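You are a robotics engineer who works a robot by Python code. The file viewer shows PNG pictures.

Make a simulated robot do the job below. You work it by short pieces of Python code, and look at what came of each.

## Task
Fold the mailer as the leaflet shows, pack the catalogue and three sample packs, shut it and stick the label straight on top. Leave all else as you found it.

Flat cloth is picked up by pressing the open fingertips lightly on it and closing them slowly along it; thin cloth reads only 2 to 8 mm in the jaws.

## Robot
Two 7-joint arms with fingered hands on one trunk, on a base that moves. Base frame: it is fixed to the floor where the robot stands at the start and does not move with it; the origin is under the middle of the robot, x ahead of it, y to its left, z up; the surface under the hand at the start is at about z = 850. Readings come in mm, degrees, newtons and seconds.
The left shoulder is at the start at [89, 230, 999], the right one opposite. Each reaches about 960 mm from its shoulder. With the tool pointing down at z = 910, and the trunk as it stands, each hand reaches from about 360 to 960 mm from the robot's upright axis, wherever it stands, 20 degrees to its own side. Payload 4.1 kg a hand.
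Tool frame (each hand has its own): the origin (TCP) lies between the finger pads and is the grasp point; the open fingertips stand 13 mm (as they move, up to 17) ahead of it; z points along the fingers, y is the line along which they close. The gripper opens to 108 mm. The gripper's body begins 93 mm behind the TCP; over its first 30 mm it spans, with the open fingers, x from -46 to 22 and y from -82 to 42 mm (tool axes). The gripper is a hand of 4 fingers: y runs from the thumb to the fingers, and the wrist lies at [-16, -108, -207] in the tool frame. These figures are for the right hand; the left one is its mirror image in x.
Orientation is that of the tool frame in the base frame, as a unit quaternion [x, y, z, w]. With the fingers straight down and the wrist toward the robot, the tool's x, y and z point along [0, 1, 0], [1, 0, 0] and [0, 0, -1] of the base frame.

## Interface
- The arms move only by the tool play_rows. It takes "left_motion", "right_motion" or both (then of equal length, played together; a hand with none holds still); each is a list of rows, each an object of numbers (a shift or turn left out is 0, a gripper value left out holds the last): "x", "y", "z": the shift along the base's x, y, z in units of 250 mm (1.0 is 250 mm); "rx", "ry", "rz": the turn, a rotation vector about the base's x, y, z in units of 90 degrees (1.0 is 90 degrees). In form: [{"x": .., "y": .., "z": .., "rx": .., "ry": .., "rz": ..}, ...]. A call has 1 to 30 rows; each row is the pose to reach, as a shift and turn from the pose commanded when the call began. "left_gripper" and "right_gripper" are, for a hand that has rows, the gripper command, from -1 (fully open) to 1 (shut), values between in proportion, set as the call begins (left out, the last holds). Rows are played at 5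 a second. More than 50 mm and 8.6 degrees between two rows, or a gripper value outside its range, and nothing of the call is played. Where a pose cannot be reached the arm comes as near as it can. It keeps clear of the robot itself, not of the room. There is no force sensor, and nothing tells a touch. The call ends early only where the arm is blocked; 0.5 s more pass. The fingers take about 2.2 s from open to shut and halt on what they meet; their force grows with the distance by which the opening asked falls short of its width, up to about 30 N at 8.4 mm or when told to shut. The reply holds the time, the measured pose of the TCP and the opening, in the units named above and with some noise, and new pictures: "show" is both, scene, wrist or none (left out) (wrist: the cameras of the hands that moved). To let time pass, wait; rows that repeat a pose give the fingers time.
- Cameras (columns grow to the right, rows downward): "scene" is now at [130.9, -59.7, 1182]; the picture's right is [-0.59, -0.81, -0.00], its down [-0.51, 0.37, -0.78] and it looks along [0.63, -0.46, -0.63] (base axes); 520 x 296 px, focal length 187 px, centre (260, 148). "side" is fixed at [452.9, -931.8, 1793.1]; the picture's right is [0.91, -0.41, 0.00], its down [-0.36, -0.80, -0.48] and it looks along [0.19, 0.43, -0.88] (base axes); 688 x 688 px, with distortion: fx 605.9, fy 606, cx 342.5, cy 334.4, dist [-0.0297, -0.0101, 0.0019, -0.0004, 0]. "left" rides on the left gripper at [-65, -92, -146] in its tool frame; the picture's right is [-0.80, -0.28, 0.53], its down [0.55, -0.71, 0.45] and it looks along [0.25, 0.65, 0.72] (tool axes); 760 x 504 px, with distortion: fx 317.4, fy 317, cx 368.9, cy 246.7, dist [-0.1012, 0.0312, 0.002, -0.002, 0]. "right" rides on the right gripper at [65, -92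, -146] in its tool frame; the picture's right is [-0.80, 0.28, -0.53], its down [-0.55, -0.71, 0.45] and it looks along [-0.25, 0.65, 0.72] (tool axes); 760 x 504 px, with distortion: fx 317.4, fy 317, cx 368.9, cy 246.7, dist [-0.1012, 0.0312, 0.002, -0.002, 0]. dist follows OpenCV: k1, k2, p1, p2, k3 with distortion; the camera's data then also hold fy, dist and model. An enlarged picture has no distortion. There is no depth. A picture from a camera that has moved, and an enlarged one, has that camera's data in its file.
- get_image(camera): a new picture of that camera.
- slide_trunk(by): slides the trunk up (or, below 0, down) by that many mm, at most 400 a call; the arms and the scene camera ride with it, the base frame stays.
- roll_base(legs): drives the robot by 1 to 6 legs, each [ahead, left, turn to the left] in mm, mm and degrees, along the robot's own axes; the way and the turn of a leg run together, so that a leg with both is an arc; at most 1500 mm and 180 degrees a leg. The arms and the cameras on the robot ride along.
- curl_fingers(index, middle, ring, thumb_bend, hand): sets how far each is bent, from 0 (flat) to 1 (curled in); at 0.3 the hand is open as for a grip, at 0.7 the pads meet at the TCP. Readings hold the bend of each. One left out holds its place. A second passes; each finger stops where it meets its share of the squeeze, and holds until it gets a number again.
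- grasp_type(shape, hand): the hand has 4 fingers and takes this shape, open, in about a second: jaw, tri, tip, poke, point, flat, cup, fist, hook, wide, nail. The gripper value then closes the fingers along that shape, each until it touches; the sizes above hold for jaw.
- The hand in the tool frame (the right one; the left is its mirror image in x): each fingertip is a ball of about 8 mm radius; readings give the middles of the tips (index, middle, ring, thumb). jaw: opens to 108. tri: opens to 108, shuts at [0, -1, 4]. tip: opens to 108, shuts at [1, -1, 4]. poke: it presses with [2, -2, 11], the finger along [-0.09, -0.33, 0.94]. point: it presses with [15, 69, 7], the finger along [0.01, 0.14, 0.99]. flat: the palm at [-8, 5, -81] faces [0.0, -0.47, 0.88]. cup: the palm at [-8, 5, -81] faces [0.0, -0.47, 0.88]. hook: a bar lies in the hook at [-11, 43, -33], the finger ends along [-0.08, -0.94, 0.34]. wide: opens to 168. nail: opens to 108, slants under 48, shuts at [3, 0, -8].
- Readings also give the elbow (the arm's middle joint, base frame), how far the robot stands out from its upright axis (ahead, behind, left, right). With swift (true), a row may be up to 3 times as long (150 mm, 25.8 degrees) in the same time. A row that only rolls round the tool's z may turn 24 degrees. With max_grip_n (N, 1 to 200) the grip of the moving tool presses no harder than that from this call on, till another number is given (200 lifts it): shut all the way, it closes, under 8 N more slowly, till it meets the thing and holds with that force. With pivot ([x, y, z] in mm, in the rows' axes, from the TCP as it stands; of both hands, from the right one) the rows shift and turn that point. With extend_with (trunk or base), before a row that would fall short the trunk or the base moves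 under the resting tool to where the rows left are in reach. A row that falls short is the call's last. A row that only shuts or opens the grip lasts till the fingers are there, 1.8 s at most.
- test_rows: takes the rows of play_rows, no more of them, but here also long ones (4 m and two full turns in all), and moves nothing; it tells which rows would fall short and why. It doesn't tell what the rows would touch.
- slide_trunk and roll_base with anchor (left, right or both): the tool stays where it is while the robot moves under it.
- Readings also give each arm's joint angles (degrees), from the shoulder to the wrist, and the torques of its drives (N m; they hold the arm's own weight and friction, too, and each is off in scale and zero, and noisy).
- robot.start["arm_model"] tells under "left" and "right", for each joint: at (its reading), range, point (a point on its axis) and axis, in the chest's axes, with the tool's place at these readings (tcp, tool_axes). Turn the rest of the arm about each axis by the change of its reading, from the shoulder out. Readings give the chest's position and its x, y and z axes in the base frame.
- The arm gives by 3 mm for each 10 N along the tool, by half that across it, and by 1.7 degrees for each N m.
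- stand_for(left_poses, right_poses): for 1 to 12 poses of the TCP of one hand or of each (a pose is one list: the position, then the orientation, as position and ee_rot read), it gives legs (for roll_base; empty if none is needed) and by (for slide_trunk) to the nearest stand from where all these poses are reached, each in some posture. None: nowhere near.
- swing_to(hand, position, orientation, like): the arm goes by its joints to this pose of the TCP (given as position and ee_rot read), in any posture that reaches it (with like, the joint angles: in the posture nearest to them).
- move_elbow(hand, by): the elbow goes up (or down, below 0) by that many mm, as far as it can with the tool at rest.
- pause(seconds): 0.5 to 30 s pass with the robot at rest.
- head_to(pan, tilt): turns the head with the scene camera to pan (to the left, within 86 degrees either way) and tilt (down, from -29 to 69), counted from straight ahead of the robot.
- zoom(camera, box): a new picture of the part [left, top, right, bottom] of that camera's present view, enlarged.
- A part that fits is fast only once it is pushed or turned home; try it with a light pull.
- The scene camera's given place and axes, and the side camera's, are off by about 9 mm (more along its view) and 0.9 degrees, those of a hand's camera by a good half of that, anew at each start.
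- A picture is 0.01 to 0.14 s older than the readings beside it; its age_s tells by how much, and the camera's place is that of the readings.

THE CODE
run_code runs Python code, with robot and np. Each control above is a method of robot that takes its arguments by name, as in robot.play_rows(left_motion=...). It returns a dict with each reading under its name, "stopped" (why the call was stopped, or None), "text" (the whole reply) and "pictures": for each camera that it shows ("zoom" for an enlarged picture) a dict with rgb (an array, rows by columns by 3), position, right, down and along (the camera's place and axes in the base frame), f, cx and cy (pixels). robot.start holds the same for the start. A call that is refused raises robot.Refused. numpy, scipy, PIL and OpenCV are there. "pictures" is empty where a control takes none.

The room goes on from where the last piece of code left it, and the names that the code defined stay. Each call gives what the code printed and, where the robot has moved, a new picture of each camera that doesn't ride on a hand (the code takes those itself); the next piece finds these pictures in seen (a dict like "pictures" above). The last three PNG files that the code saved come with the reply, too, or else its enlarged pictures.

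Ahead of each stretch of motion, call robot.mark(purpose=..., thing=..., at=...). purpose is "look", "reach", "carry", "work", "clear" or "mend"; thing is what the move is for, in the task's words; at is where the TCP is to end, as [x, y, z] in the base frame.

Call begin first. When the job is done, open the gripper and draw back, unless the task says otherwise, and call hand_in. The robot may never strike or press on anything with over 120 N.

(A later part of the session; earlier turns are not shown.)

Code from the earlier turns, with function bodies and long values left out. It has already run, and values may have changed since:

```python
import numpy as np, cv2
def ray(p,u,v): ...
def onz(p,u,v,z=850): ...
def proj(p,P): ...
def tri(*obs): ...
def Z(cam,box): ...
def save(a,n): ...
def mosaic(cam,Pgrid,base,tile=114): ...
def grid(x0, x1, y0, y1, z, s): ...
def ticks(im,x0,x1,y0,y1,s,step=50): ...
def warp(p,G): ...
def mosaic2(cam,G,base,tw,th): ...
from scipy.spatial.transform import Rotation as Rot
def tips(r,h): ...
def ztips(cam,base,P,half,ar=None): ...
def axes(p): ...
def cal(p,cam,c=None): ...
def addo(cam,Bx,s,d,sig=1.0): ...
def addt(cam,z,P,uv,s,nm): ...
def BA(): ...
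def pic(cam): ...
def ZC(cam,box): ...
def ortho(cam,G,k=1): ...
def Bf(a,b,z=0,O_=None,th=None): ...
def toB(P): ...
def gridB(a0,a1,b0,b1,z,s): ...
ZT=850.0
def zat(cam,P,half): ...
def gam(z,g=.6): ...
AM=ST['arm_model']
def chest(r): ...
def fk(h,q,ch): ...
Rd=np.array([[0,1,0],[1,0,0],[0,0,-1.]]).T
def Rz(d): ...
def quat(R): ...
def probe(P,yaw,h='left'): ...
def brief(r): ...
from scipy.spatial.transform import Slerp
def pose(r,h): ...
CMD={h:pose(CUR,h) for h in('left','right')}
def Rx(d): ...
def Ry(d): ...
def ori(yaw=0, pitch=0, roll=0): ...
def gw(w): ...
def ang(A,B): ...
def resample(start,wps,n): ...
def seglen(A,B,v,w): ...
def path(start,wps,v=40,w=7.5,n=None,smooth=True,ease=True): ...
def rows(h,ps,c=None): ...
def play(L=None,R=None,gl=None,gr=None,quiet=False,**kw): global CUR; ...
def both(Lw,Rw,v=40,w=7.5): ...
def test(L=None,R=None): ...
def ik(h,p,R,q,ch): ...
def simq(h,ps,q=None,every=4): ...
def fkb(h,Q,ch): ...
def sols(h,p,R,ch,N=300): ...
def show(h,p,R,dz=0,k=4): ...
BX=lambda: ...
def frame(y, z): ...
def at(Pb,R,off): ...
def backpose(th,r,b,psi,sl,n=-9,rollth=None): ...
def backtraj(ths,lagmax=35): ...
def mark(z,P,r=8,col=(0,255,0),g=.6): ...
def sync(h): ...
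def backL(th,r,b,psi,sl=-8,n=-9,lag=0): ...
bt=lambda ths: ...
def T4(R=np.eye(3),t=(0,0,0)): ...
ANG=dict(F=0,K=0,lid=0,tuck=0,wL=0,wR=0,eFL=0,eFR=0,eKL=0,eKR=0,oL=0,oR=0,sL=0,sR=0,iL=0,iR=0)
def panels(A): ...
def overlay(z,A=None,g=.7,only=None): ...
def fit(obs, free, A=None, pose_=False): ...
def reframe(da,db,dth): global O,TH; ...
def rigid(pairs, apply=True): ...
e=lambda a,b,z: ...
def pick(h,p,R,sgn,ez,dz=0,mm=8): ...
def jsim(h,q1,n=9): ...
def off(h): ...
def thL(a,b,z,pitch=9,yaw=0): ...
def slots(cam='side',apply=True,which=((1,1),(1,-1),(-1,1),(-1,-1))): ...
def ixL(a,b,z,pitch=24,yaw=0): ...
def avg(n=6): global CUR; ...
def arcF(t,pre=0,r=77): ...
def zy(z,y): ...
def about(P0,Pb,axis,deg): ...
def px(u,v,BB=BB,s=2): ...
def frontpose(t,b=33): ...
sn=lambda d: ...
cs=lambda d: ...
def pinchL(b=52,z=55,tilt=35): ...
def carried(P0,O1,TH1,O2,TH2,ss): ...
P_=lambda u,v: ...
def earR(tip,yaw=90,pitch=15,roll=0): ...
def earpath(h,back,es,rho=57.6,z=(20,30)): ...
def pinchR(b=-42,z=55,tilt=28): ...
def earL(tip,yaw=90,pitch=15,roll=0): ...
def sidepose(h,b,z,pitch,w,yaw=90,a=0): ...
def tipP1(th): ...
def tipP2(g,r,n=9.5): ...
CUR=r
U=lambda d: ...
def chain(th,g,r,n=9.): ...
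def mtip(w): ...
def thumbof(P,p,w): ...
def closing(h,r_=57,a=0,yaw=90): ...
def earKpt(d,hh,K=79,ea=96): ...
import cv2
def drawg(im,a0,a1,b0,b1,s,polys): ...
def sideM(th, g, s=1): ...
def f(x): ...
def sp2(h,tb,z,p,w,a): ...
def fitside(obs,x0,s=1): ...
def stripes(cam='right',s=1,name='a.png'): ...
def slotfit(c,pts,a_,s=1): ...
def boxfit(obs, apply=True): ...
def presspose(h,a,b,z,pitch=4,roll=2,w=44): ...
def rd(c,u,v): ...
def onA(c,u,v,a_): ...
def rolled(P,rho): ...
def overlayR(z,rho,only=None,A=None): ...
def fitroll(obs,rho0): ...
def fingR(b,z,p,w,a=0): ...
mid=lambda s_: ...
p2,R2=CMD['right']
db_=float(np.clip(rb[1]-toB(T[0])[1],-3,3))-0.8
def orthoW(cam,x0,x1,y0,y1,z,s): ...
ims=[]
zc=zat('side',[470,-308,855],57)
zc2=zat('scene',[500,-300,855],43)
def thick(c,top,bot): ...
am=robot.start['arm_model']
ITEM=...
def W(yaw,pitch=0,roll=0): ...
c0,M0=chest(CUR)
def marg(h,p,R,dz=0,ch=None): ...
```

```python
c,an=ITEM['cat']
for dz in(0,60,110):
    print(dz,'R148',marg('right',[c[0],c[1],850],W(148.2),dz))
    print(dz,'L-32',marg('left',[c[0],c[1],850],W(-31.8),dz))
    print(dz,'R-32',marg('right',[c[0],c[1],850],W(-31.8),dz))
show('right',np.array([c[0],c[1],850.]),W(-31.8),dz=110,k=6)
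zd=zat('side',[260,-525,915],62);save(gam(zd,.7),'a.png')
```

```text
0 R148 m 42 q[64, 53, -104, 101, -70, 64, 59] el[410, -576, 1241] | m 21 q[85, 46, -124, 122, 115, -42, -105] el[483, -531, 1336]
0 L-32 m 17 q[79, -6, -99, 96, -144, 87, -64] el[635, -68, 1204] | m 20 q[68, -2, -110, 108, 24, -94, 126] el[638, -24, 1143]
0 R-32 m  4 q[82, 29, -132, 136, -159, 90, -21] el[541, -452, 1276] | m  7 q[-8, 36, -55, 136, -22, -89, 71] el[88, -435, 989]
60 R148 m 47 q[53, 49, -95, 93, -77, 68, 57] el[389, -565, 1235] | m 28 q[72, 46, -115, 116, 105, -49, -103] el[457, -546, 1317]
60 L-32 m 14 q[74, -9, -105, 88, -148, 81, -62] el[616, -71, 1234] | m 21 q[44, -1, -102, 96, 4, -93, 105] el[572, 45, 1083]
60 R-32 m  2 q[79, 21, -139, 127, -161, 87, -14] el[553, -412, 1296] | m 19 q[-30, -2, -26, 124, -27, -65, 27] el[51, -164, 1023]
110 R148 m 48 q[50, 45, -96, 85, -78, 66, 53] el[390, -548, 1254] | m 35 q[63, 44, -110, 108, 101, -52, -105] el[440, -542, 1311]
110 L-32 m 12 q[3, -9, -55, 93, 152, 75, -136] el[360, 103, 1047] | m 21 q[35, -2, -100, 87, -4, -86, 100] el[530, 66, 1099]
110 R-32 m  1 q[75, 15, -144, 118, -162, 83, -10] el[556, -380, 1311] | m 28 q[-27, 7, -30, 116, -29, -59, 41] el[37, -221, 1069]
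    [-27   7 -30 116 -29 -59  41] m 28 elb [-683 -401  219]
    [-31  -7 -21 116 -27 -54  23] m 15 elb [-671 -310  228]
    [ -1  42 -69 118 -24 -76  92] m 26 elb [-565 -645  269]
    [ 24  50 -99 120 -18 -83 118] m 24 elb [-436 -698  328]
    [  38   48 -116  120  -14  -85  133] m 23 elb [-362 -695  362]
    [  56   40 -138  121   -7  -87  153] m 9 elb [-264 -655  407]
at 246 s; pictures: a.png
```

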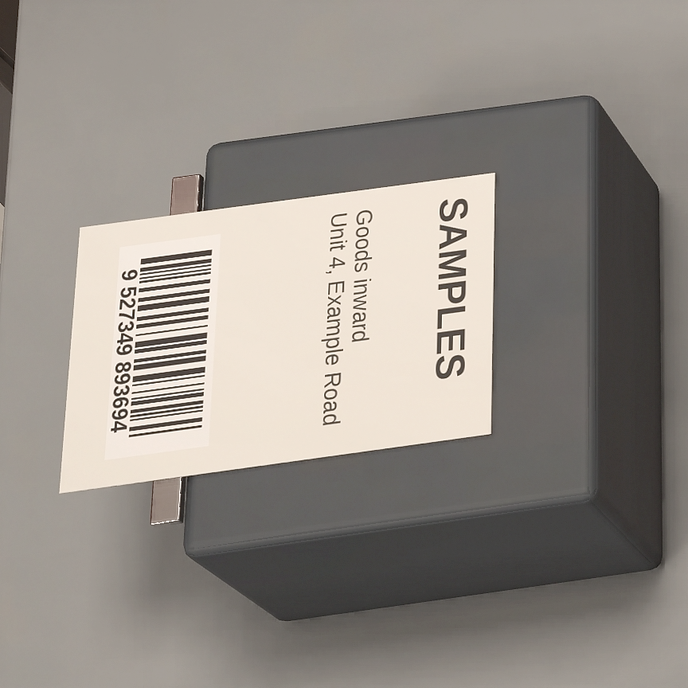

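```python
def handsph(h,w):
    s=1 if h=='right' else -1;y=w/2+8;S=[]
    for x,dz in((9,0),(-10,0),(-28,-4)):
        k=np.clip(w/108,0,1.6);zt=4-max(0,w-108)*.33
        S+=[(x,y,zt+dz,8),(x,y+14*(1-k)+3*min(k,1),zt-17+dz,10),(x,43+20*k+max(0,w-108)*.1,-42,11),(x,37+10*k,-63,10),(x,32,-84,12)]
    S+=[(-3,-y,2-max(0,w-108)*.3,9),(-3,-y-12*(1-min(k,1))-2,-18-max(0,w-108)*.25,11),(-3,-38-18*k,-48,16),(-5,-30-8*k,-80,24)]
    S+=[(-10,5,-108,32),(-25,5,-105,24),(3,5,-105,22),(-12,-35,-128,38),(-14,-70,-160,42),(-16,-108,-207,62),(65,-92,-146,24),(45,-100,-180,15)]
    S=np.array(S,float);S[:,0]*=s;return S
def armsph(h,p,R,w,q,ch):
    q,er,pts=ik(h,np.array(p),R,q,ch);S=handsph(h,w);P=np.c_[p+S[:,:3]@R.T,S[:,3]]
    F=[np.r_[pts[3]+(pts[5]-pts[3])*t,62 if t==0 else 48] for t in(0,.2,.4,.6,.8)]+[np.r_[pts[3]+(pts[0]-pts[3])*t,55] for t in(.25,.5)]
    return np.vstack([P,F]),q,er
def quadpts(P,st=8):
    from matplotlib.path import Path
def polypts(P,st=7):
    P=np.array(P,float);o=P[0];u=P[1]-o;u/=np.linalg.norm(u);n=np.cross(u,P[2]-o);n/=np.linalg.norm(n);v=np.cross(n,u)
    Q=np.c_[(P-o)@u,(P-o)@v].astype(np.float32);lo,hi=Q.min(0),Q.max(0)
    G=[(x,y) for x in np.arange(lo[0],hi[0],st) for y in np.arange(lo[1],hi[1],st) if cv2.pointPolygonTest(Q,(float(x),float(y)),False)>=0]
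    E=[Q[i]+(Q[(i+1)%len(Q)]-Q[i])*t for i in range(len(Q)) for t in np.linspace(0,1,int(np.linalg.norm(Q[(i+1)%len(Q)]-Q[i])/3)+2)]
    G=np.array(G+E);return o+G[:,:1]*u+G[:,1:]*v
from scipy.spatial import cKDTree
LEAF=polypts([[497,-539,850],[641,-572,1131],[558,-975,1131],[414,-942,850]],15)
DISP=np.vstack([polypts([[340,-484,926],[305,-603,926],[200,-565,926],[235,-446,926]],10),polypts([[312,-500,928],[290,-575,928],[183,-539,928],[201,-463,928]],10)])
def boxtrees(A=None):
    T={}
    for n,P in panels(A or ANG).items():
        if n[0]=='e': continue
        X=polypts(P);T[n]=cKDTree(Bf(X[:,0],X[:,1],X[:,2]))
    T['leaf']=cKDTree(LEAF);T['disp']=cKDTree(DISP);return T
def clear(L=None,R=None,wl=34,wr=44,ql=None,qr=None,A=None,thr=20,skip=(),ch=None):
    T=boxtrees(A);ch=ch or chest(CUR);n=max(len(L or []),len(R or []));q={'left':ql if ql is not None else CUR['left_joint angles'],'right':qr if qr is not None else CUR['right_joint angles']}
    for i in range(n):
        S={};msg=[]
        for h,p,w in(('left',L,wl),('right',R,wr)):
            P=(p[min(i,len(p)-1)] if p else CMD[h]);w_=w(i) if callable(w) else w
            S[h],q[h],er=armsph(h,*P,w_,q[h],ch)
            if not p: continue
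            if er>2: msg.append(f'{h} IKerr {er:.0f}')
            for nm,t in T.items():
                if nm in skip: continue
                d=t.query(S[h][:,:3])[0]-S[h][:,3]-1.5;j=np.argmin(d)
                if d[j]<(thr if nm not in('leaf','disp') else 60): msg.append(f'{h[0]}{j}-{nm} {d[j]:.0f}')
            zt=(S[h][:,2]-S[h][:,3]-ZT);j=np.argmin(zt)
            if zt[j]<thr: msg.append(f'{h[0]}{j}-table {zt[j]:.0f}')
        D=np.linalg.norm(S['left'][:,None,:3]-S['right'][None,:,:3],axis=2)-S['left'][:,None,3]-S['right'][None,:,3]
        if D.min()<45: msg.append(f'hands {D.min():.0f} {np.unravel_index(D.argmin(),D.shape)[0]}/{np.unravel_index(D.argmin(),D.shape)[1]}')
        if msg: print(i,'; '.join(msg))
    print('q',{h:np.round(q[h]).astype(int).tolist() for h in q});return q
ANG.update(oL=90,sL=85,iL=95,oR=90,sR=85,iR=95)
cc,an=ITEM['cat'];Rcat=W(an+180)
def over(c,R,z,dx=0): return (np.array([c[0],c[1],ZT+z])+R[:,0]*dx,R)
hovC=over(cc,Rcat,40,5)
cw,aw=ITEM['white'];Rwh=W(aw-180);hovW=over(cw,Rwh,42,-5)
sl=Slerp([0,1],Rot.from_matrix([R2,Rcat]));mid=lambda s_:sl(s_).as_matrix()
RP=[(p2+e(0,db_,-4),R2)]
RP+=path(RP[0],[(p2+e(-3,-20,20),mid(.03)),(Bf(-130,-120,135),mid(.45)),(hovC[0]+[25,30,45],mid(.92)),hovC],v=42)
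pl,Rl=CMD['left'];sl2=Slerp([0,1],Rot.from_matrix([Rl,Rwh]))
LP=path(CMD['left'],[(pl+[0,0,22],Rl)],n=4)
LP+=path(LP[-1],[(pl+e(-6,3,45),Rl),(Bf(-100,85,122),sl2(.65).as_matrix()),(hovW[0]+[2,2,35],Rwh),hovW],n=len(RP)-4)
print(len(RP),len(LP));test(LP,RP);q=clear(LP,RP,wl=lambda i:min(108,34+10*i),wr=lambda i:min(108,44+10*i))
```

```text
18 18
every row is in reach
left fingertips at the last pose, as now bent (base frame): [[584.0, 101.0, 888.0], [599.0, 89.0, 888.0], [613.0, 78.0, 892.0], [626.0, 132.0, 889.0]]
right fingertips at the last pose, as now bent (base frame): [[437.0, -303.0, 885.0], [447.0, -287.0, 886.0], [455.0, -272.0, 889.0], [494.0, -324.0, 886.0]]
0 l15-oL 9; l0-iL 14; r0-F 10; r0-oL 6; r0-iL 4; hands 14 21/14
1 l15-oL 13; l0-iL 19; hands 17 21/13
2 l15-oL 19; hands 27 4/12
3 hands 35 2/10
q {'left': [20, 70, -50, 113, -80, 61, 97], 'right': [78, 56, -109, 128, 109, -56, -99]}
at 246 s; pictures: scene, side
```

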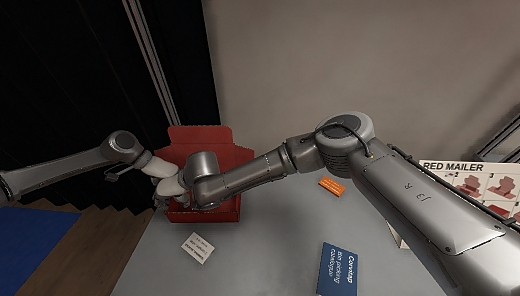

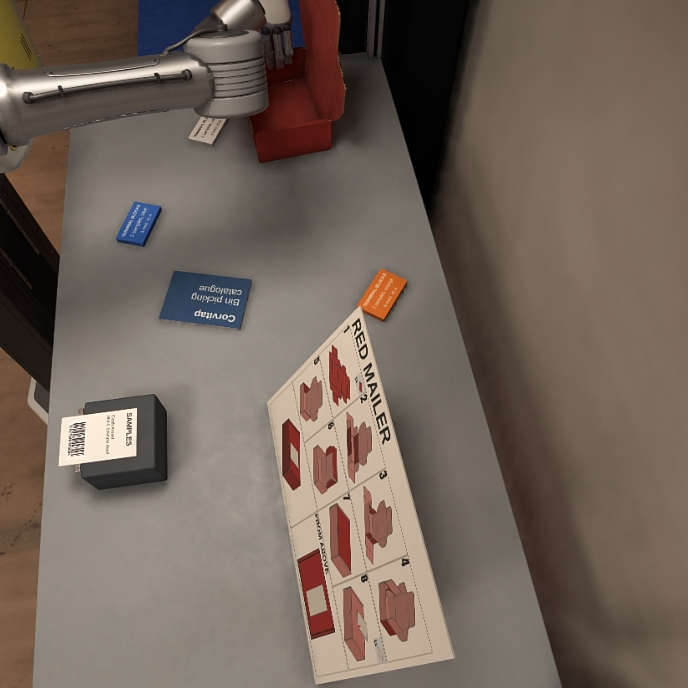

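```python
hovC=over(cc,Rcat,36,8);hovW=over(cw,Rwh,42,-8)
RP=[(p2+e(0,db_,-4),R2)]
RP+=path(RP[0],[(p2+e(-3,-20,20),mid(.03)),(Bf(-130,-120,135),mid(.45)),(hovC[0]+[25,30,45],mid(.92)),hovC],v=44)
LP=path(CMD['left'],[(pl+[0,0,22],Rl)],n=4,ease=False)
LP+=path(LP[-1],[(pl+e(-6,3,45),Rl),(Bf(-100,85,122),sl2(.65).as_matrix()),(hovW[0]+[2,2,35],Rwh),hovW],n=len(RP)-4)
robot.mark(purpose='reach',thing='catalogue',at=[float(x) for x in hovC[0]])
r=play(LP,RP,gl=-1)
r=robot.grasp_type(shape='wide',hand='right');CUR=r
print(r['right_fingertips'],r['right_gripper_width'],r['right_bend'],r['left_fingertips'],r['left_gripper_width'])
slots(apply=False)
CAT=np.array([[559,-301.5,858.4],[505.5,-391.5,858.4],[380,-313.5,858.4],[434,-224,858.4]])
WH=np.array([[622,163,861],[558.7,92.3,861],[599.3,56.7,861],[663,126,861]])
def outl(c,P,T=None,g=.7):
    im=gam(c,g).copy() if T is None else mark(c,T,8,g=g)
    cv2.polylines(im,[np.round(proj(c,P)*8).astype(np.int32)],True,(0,255,255),1,cv2.LINE_AA,3);return im
zr=zat('right',CAT.mean(0),300);save(outl(zr,CAT,tips(r,'right')),'a.png')
zl=zat('left',WH.mean(0),200);save(outl(zl,WH,tips(r,'left')),'b.png')
zs=zat('side',Bf(0,0,30),85);save(overlay(zs),'c.png')
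```

```text
t 250.2 stopped None
left [604.9, 115.6, 893.1] B [-167.86   12.54   43.1 ] w 102.6 jaw q [19.2, 71.5, -50.2, 113.9, -80.1, 60.5, 96.1] elb [571.5, 483.9, 1187.9]
right [463.9, -313.2, 886.1] B [-247.03 -431.85   36.1 ] w 42.8 jaw q [77.1, 56.3, -108.5, 128.6, 107.6, -55.8, -97.9] elb [420.9, -585.5, 1314.7]
left joints allow a turn about the tool's z of: [220.0, -110.0]|right joints allow a turn about the tool's z of: [150.0, -120.0]
left err [0.04 0.76 1.1 ] 0.1
right err [-1.64  0.98  0.1 ] 0.2
[[8.7, 90.7, -17.9], [-8.2, 89.8, -17.4], [-27.8, 88.3, -19.2], [-10.0, -88.5, -11.6]] 155.9 [0.12, 0.15, 0.14, 0.0] [[-8.6, 60.8, 4.4], [10.4, 60.8, 4.0], [28.1, 62.5, 0.9], [6.8, -60.9, 1.3]] 102.6
0 slots []
at 251 s; pictures: scene, side, a.png, b.png, c.png
```

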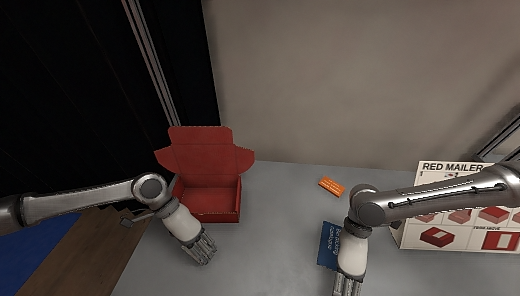

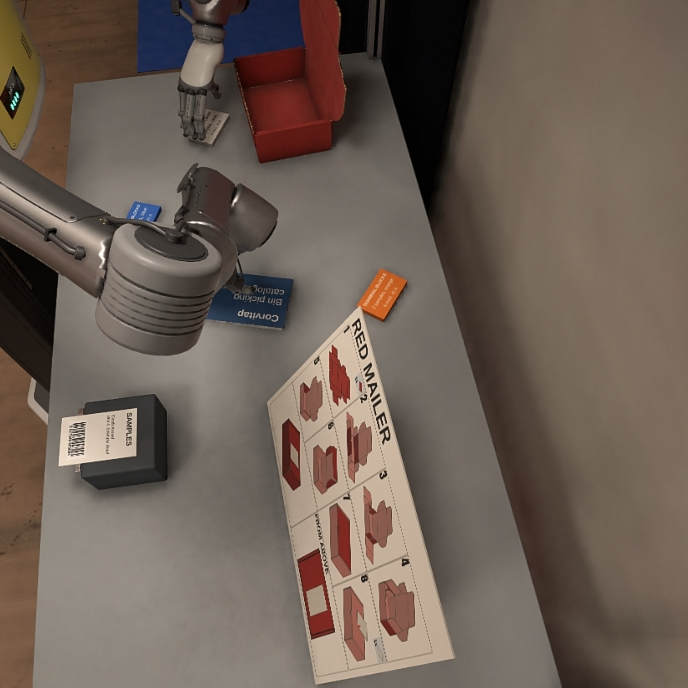

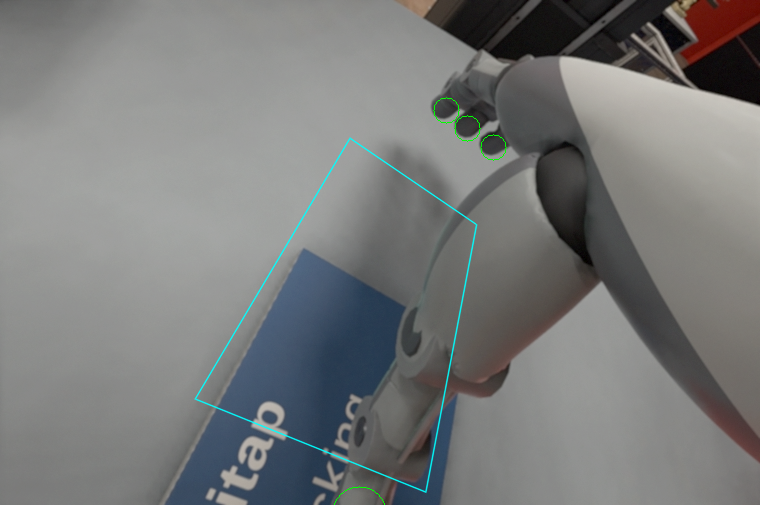

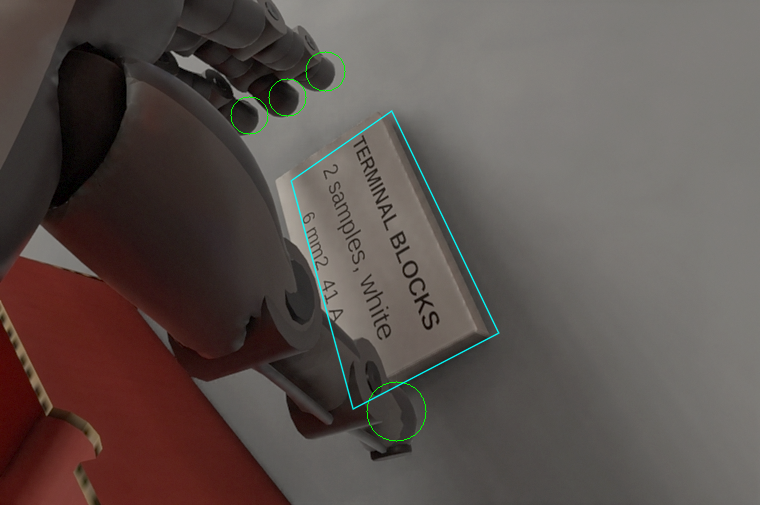

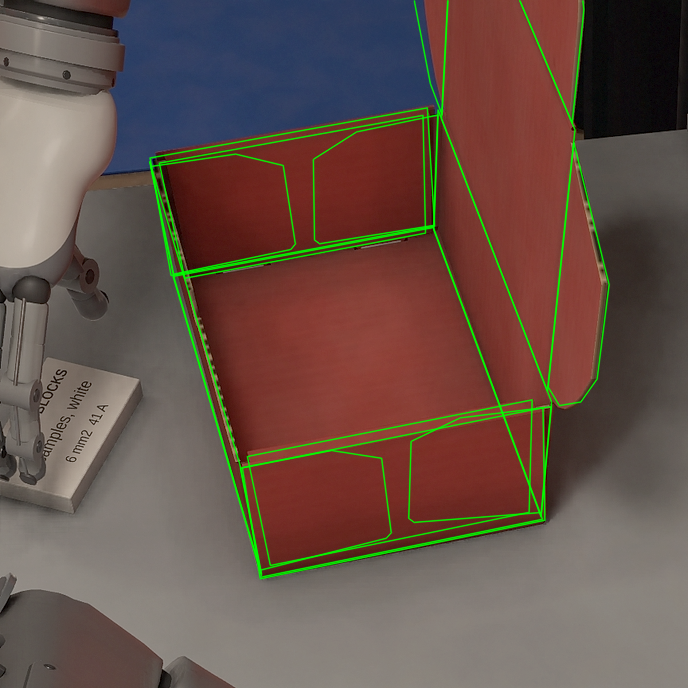

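```python
im=orthoW('side',420,660,-470,-230,858.4,2.5);save(ticks(gam({'rgb':im},.7),420,660,-470,-230,2.5),'a.png')
im2=orthoW('scene',420,660,-470,-230,858.4,2.5);save(ticks(gam({'rgb':im2},.7),420,660,-470,-230,2.5),'b.png')
im3=orthoW('right',420,660,-470,-230,858.4,2.5);save(ticks(gam({'rgb':im3},.7),420,660,-470,-230,2.5),'c.png')
```

```text
at 251 s; pictures: a.png, b.png, c.png
```

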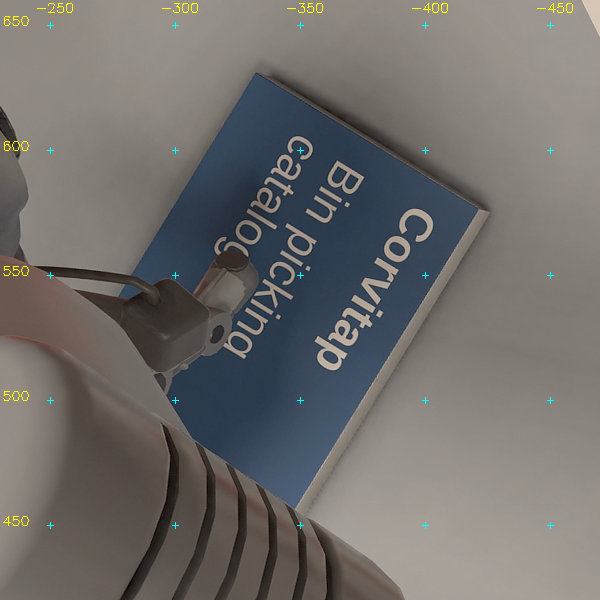

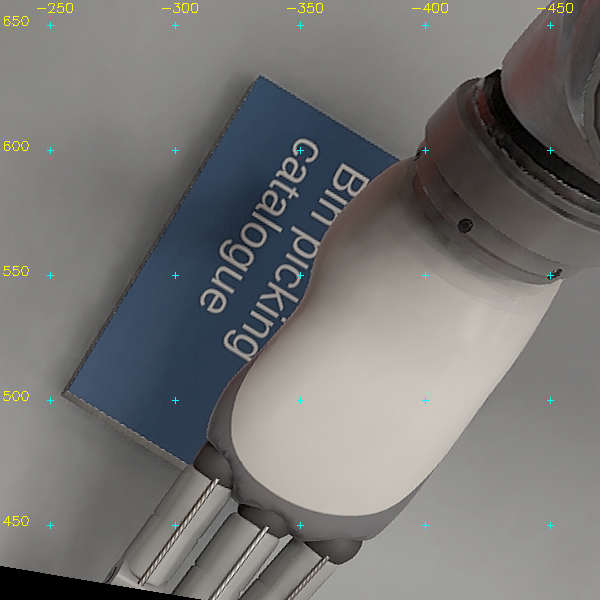

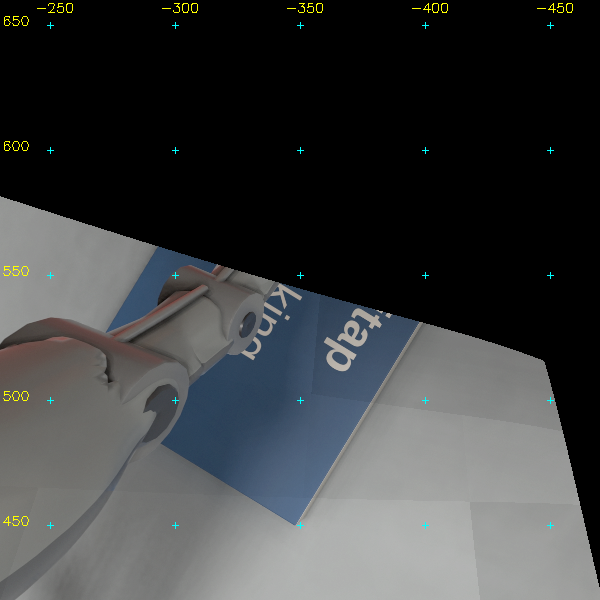

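```python
cc=np.array([539.7,-340.3]);Rcat=W(148.9)
gwide=lambda w:1-2*w/168
hovC=over(cc,Rcat,18,9)
cw=np.array([611.3,109.0])
lowW=over(cw,Rwh,24,-8)
RP=path(CMD['right'],[(hovC[0]+[-8,4,12],Rcat),hovC],v=30);LP=path(CMD['left'],[lowW],n=len(RP))
clear(LP,RP,wl=108,wr=160,thr=8)
robot.mark(purpose='reach',thing='catalogue',at=[float(x) for x in hovC[0]])
r=play(LP,RP,gr=gwide(163))
print(r['right_fingertips'],r['right_gripper_width'],r['right_bend'],r['left_fingertips'],r['left_gripper_width'])
print(tips(r,'right'),tips(r,'left'))
CAT=np.array([[630.3,-333.6,858.4],[576,-422,858.4],[450,-348.4,858.4],[502.4,-257.2,858.4]])
zr=pic('right');save(outl(zr,CAT,tips(r,'right')),'a.png')
zl=zat('left',WH.mean(0),200);save(outl(zl,WH,tips(r,'left')),'b.png')
zs=zat('side',[600,-360,870],50);save(outl(zs,CAT,tips(r,'right')),'c.png')
```

```text
q {'left': [19, 69, -51, 112, -81, 60, 95], 'right': [76, 52, -105, 112, 116, -63, -111]}
t 252.7 stopped None
left [607.3, 114.2, 873.8] B [-165.28   11.49   23.8 ] w 102.6 jaw q [18.6, 69.6, -51.3, 111.4, -81.2, 59.8, 94.5] elb [569.7, 479.1, 1176.8]
right [533.4, -347.8, 867.2] B [-173.35 -456.31   17.2 ] w 162.8 wide q [75.4, 52.1, -104.4, 111.9, 115.5, -63.3, -110.5] elb [441.3, -566.3, 1300.5]
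left joints allow a turn about the tool's z of: [230.0, -60.0]|right joints allow a turn about the tool's z of: [70.0, -150.0]
left err [ 1.95  0.12 -0.2 ] 0.1
right err [-1.66 -0.03 -0.8 ] 0.5
[[9.1, 89.1, -17.1], [-9.5, 89.0, -15.8], [-28.8, 89.5, -21.1], [-9.8, -89.1, -15.4]] 162.8 [0.14, 0.15, 0.12, 0.0] [[-8.6, 60.8, 4.4], [10.4, 60.8, 4.0], [28.1, 62.5, 0.9], [6.8, -60.9, 1.3]] 102.6
[[ 452.62 -309.42  884.99]
 [ 462.36 -293.57  883.73]
 [ 471.98 -276.85  889.07]
 [ 614.72 -385.77  881.91]] [[560.27  74.72 869.34]
 [574.4   62.02 869.78]
 [586.43  48.93 872.91]
 [653.07 154.95 872.56]]
at 253 s; pictures: scene, side, a.png, b.png, c.png
```

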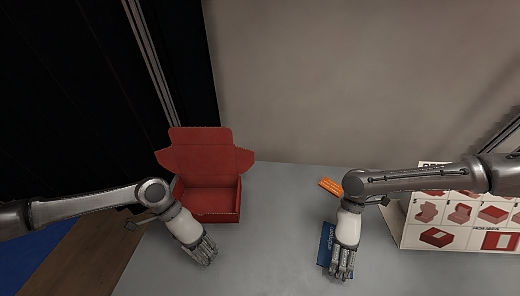

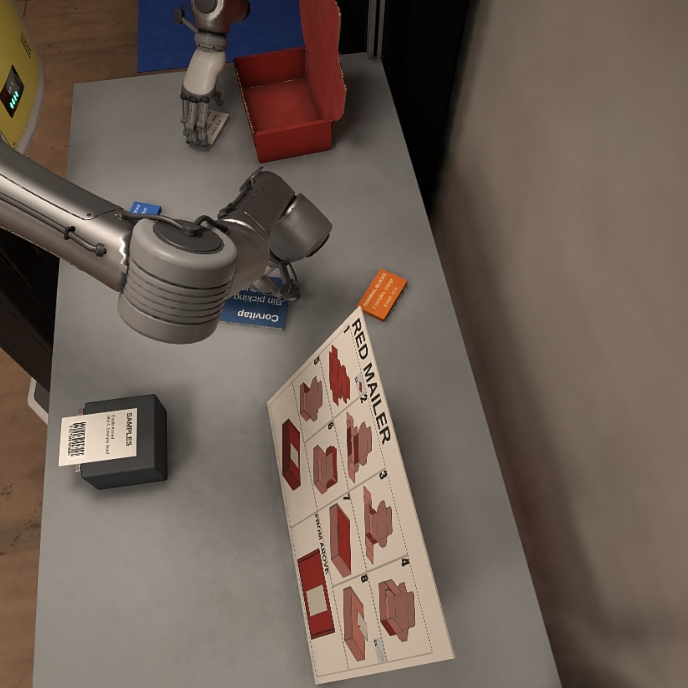

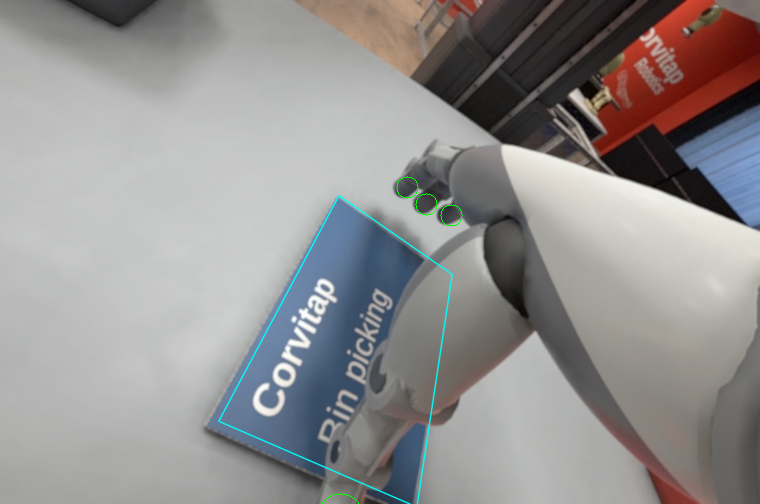

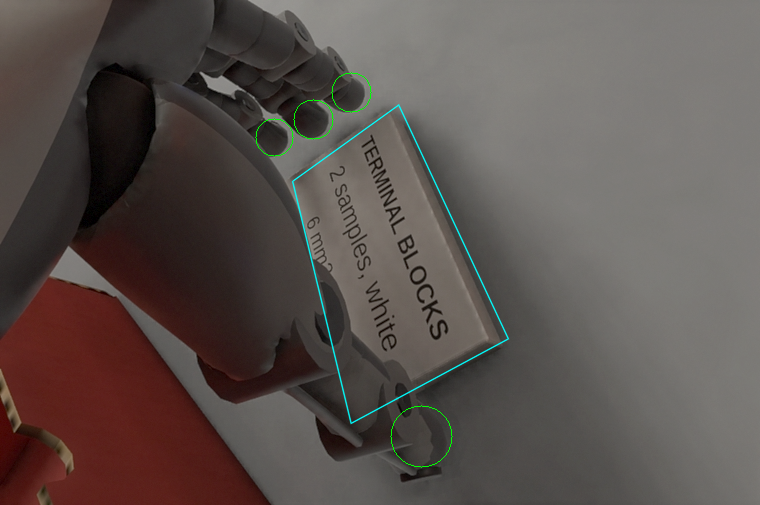

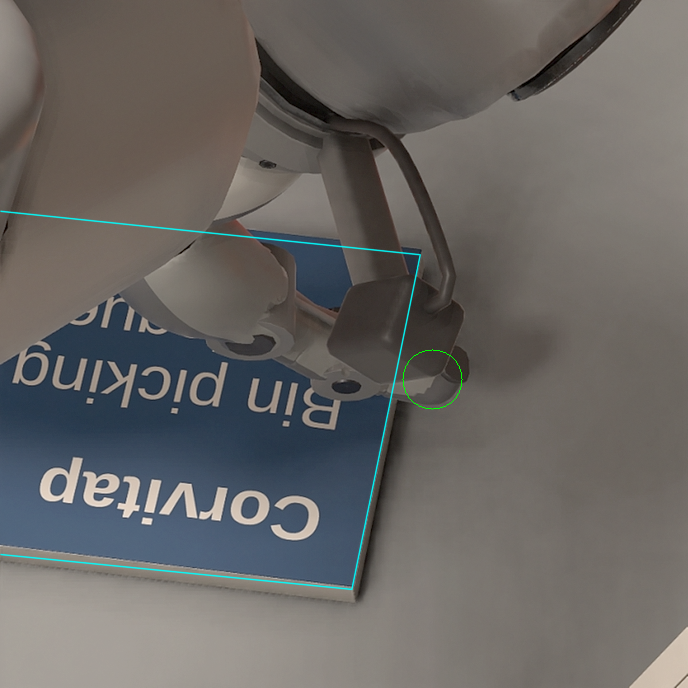

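```python
Rc2=W(58.9);hovC=over(cc,Rc2,34,8)
p0,R0=CMD['right'];sl=Slerp([0,1],Rot.from_matrix([R0,Rc2]))
RP=path(CMD['right'],[(np.array([cc[0]-5,cc[1]-4,ZT+52]),sl(.25).as_matrix()),(np.array([cc[0]-6,cc[1]+1,ZT+52]),sl(.75).as_matrix()),hovC],v=40,w=8.3)
oL=np.array(off('left'))
Rwh=W(aw-180,1.2);gW=over(cw,Rwh,14.3,-8);gW=(gW[0]-oL*.6,gW[1])
LP=path(CMD['left'],[gW],n=3)
print(len(RP));test(LP,RP);clear(LP,RP,wl=108,wr=lambda i:max(114,160-12*i),thr=8,skip=())
robot.mark(purpose='reach',thing='catalogue',at=[float(x) for x in hovC[0]])
r=play(LP,RP[:6],gr=gwide(115),quiet=True)
print(tips(r,'left'),r['left_joint torques'])
r=play([gW]*(len(RP)-6),RP[6:],gl=1,max_grip_n=12)
print(r['right_fingertips'],r['right_gripper_width'],r['right_bend'],r['left_fingertips'],r['left_gripper_width'])
print(tips(r,'right'),tips(r,'left'))
zr=zat('right',CAT.mean(0),280);save(outl(zr,CAT,tips(r,'right')),'a.png')
zl=zat('left',WH.mean(0),200);save(outl(zl,WH,tips(r,'left')),'b.png')
zs=zat('scene',[540,-340,870],55);save(outl(zs,CAT,tips(r,'right')),'c.png')
```

```text
13
every row is in reach
left fingertips at the last pose, as now bent (base frame): [[556.0, 75.0, 862.0], [571.0, 62.0, 862.0], [583.0, 50.0, 865.0], [650.0, 155.0, 861.0]]
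right fingertips at the last pose, as now bent (base frame): [[571.0, -255.0, 901.0], [586.0, -264.0, 900.0], [603.0, -273.0, 905.0], [495.0, -417.0, 899.0]]
1 l15-table 6
2 l15-table 2
3 l15-table 2
4 l15-table 2
5 l15-table 2
6 l15-table 2
7 l15-table 2
8 l15-table 2
9 l15-table 2
10 l15-table 2
11 l15-table 2
12 l15-table 2
q {'left': [18, 68, -52, 110, -81, 60, 93], 'right': [56, 73, -102, 131, 45, -20, 8]}
left err [ 0.84  0.58 -0.42] 0.2
right err [-0.46  0.08 -0.4 ] 0.4
[[558.08  75.28 860.91]
 [572.25  62.61 861.31]
 [584.34  49.59 864.44]
 [650.76 155.71 861.39]] [11.75, 11.61, 5.91, 4.58, 1.7, -0.02, -0.25]
t 257.1 stopped None
left [605.2, 114.7, 864.3] B [-167.43   11.69   14.3 ] w 90.4 jaw q [17.7, 69.1, -51.1, 110.1, -79.9, 59.7, 92.2] elb [566.4, 482.6, 1171.0]
right [532.6, -336.1, 883.5] B [-175.79 -444.84   33.5 ] w 115.1 wide q [55.5, 73.9, -100.6, 131.9, 44.7, -21.4, 8.0] elb [278.2, -639.8, 1274.9]
left joints allow a turn about the tool's z of: [230.0, -60.0]|right joints allow a turn about the tool's z of: [150.0, -10.0]
left err [ 0.97  0.4  -0.12] 0.2
right err [-0.26  0.03 -0.5 ] 0.3
[[8.4, 64.8, 1.6], [-9.6, 64.6, 1.3], [-26.6, 65.4, -2.6], [-8.1, -65.2, 0.1]] 115.1 [0.3, 0.28, 0.28, 0.35] [[-8.9, 52.1, 4.5], [9.9, 52.5, 4.0], [27.7, 53.4, 0.2], [6.2, -52.0, 2.9]] 90.4
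[[ 559.   -276.33  882.07]
 [ 574.29 -285.83  882.43]
 [ 589.23 -293.95  886.38]
 [ 505.74 -396.06  883.23]] [[563.77  81.75 860.96]
 [577.51  68.92 861.51]
 [590.23  56.45 865.37]
 [644.46 149.24 860.23]]
at 257 s; pictures: scene, side, a.png, b.png, c.png
```

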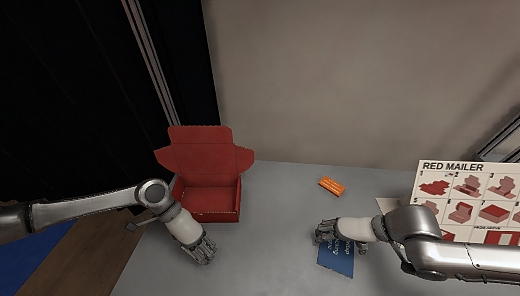

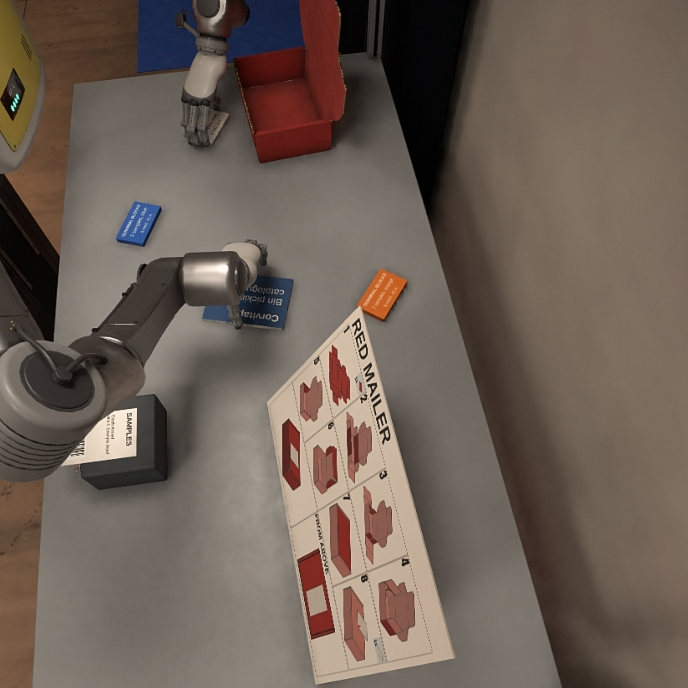

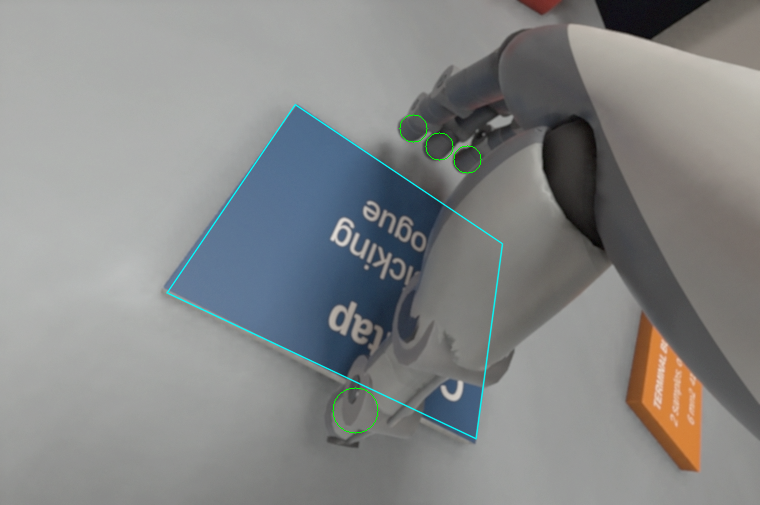

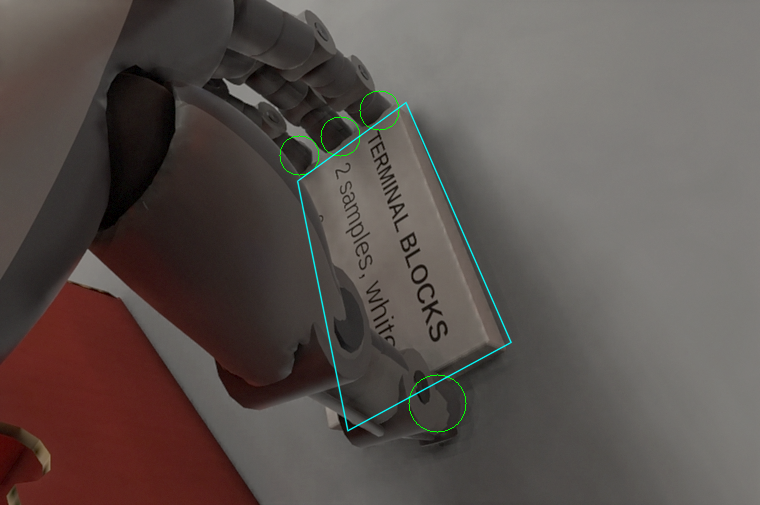

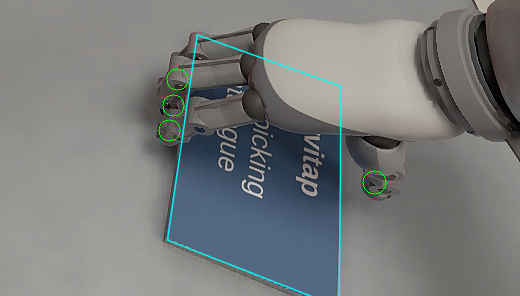

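```python
oR=np.array(off('right'));t0=CUR['right_joint torques']
Rc2=W(58.9,0.6);gC=over(cc,Rc2,12.2,8);gC=(gC[0]-oR*.7,gC[1])
robot.mark(purpose='reach',thing='catalogue',at=[float(x) for x in gC[0]])
r=play(None,path(CMD['right'],[gC],n=3),quiet=True);print(tips(r,'right')[:,2],t0,r['right_joint torques'])
r=play(None,[gC],gr=1,max_grip_n=14,quiet=True);print(r['right_gripper_width'],r['right_fingertips'],tips(r,'right')[:,2],r['right_joint torques'])
robot.mark(purpose='carry',thing='catalogue',at=[float(x) for x in Bf(0,0,15)])
r=play([(gW[0]+[0,0,d],gW[1]) for d in(4,13,25)],[(gC[0]+[0,0,d],gC[1]) for d in(4,13,25)],quiet=True)
print(r['right_gripper_width'],r['left_gripper_width'])
zr=zat('right',CAT.mean(0)+[0,0,25],280);save(outl(zr,CAT+[0,0,25]),'a.png')
zl=zat('left',WH.mean(0)+[0,0,25],200);save(outl(zl,WH+[0,0,25]),'b.png')
zs=zat('side',[540,-340,880],60);save(outl(zs,CAT+[0,0,25]),'c.png')
```

```text
right err [-0.25  0.18  0.55] 0.2
[862.17 862.45 866.34 862.33] [14.79, 9.63, 4.33, 5.55, -1.1, 0.65, 0.5] [15.05, 10.07, 3.66, 5.47, -1.01, 0.53, 0.57]
right err [-0.24  0.08  0.75] 0.2
100.8 [[8.3, 57.6, 5.1], [-9.6, 56.8, 3.4], [-27.0, 55.3, -0.4], [-7.7, -61.5, 2.5]] [858.81 860.52 864.32 860.15] [14.9, 10.96, 3.03, 6.26, -0.96, 0.65, 0.41]
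left err [ 2.24 -0.03  0.28] 0.2
right err [-1.43  2.03 -1.15] 0.2
91.6 90.4
at 264 s; pictures: scene, side, a.png, b.png, c.png
```

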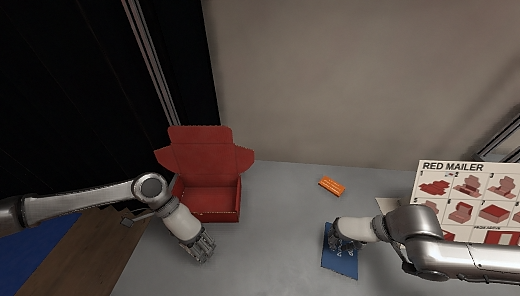

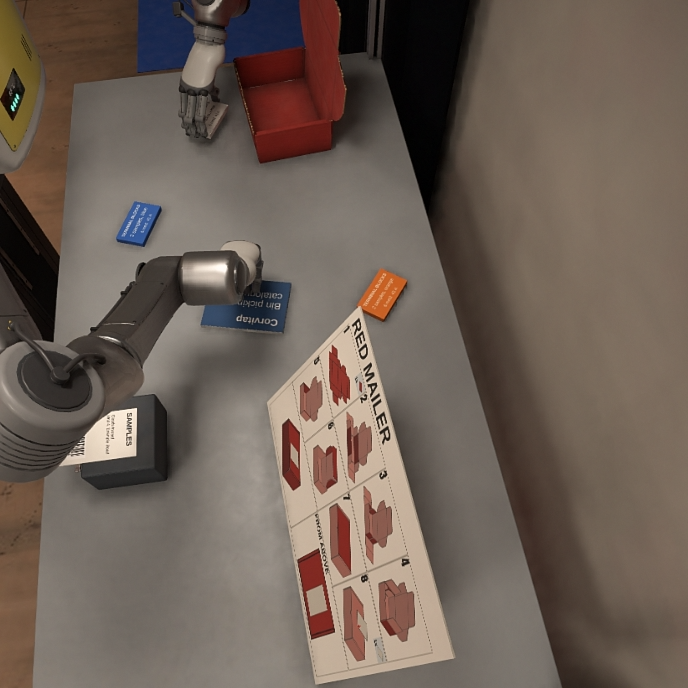

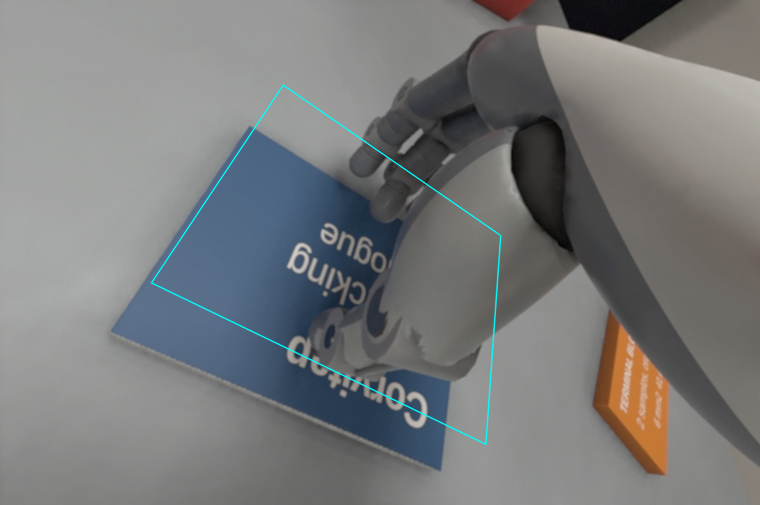

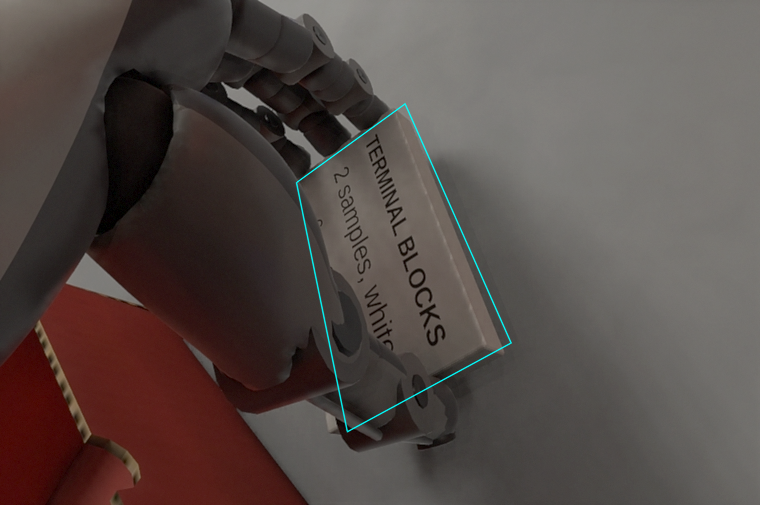

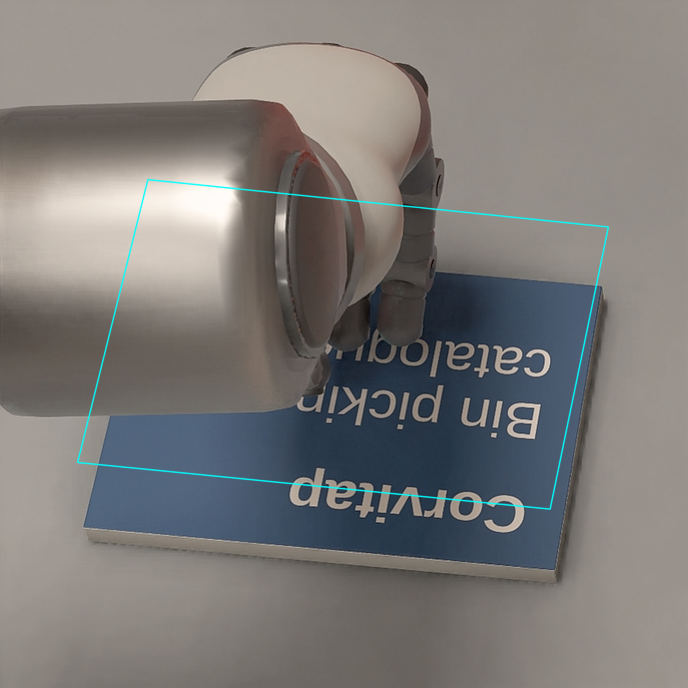

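```python
P=[onz(zs,u,v,858.4) for u,v in[(83,528),(556,568),(598,286)]];print(np.round(P,1))
cc=((P[0]+P[2])/2)[:2];d=P[1]-P[0];an=np.degrees(np.arctan2(d[1],d[0]));d2=P[2]-P[1];print(cc,an,np.degrees(np.arctan2(d2[1],d2[0])),np.linalg.norm(d),np.linalg.norm(d2))
print([np.round(onz(zr,u,v,858.4),1) for u,v in[(250,127),(111,331),(441,467)]])
ftR=np.array([[8.3,60,4.3],[-9.6,60,3.6],[-27,60,-0.4],[-7.7,-61.5,2.5]])
for pt,ro in((0.6,0),(0.6,5),(0.6,-5)): print(pt,ro,np.round((ftR@W(0,pt,ro).T)[:,2],1))
```

```text
[[ 444.2 -355.8  858.4]
 [ 573.4 -428.4  858.4]
 [ 623.5 -337.3  858.4]]
[ 533.87 -346.59] -29.339211620350238 61.161745169875225 148.12251079245908 103.97596370884578
[array([ 493.9, -268.1,  858.4]), array([ 441.8, -358.3,  858.4]), array([ 570.8, -430.5,  858.4])]
0.6 0 [-3.7 -3.   1.  -3.1]
0.6 5 [-2.9 -3.8 -1.3 -3.8]
0.6 -5 [-4.4 -2.1  3.4 -2.5]
at 264 s; pictures: none, as the robot has not moved
```

```python
cc=np.array([533.5,-347.2]);Rc2=W(60.9,0.1,5)
oR=np.array([-0.6,0.6,0.2])
gC=(np.array([cc[0],cc[1],ZT+10.8])+W(60.9)[:,0]*8-oR,Rc2)
robot.mark(purpose='mend',thing='catalogue',at=[float(x) for x in gC[0]])
p0,R0=CMD['right']
RP=path(CMD['right'],[(gC[0]+[0,0,36],Rc2)],n=4)+[(gC[0]+[0,0,d],Rc2) for d in(35,33,30,27,24,20)]
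r=play(None,RP,gr=gwide(114),quiet=True);print(r['right_gripper_width'],np.round(tips(r,'right'),1),r['right_joint torques'])
zr=zat('right',[cc[0],cc[1],858],280);save(mark(zr,tips(r,'right')),'a.png')
zs=zat('side',[535,-347,865],60);save(mark(zs,tips(r,'right')),'c.png')
```

```text
right err [0.65 1.01 1.1 ] 0.6
113.7 [[ 551.7 -281.8  880.7]
 [ 568.7 -291.5  878.4]
 [ 584.2 -300.7  880.5]
 [ 503.3 -403.2  880.1]] [15.81, 10.45, 3.85, 4.09, -0.99, 0.59, 0.53]
at 266 s; pictures: scene, side, a.png, c.png
```

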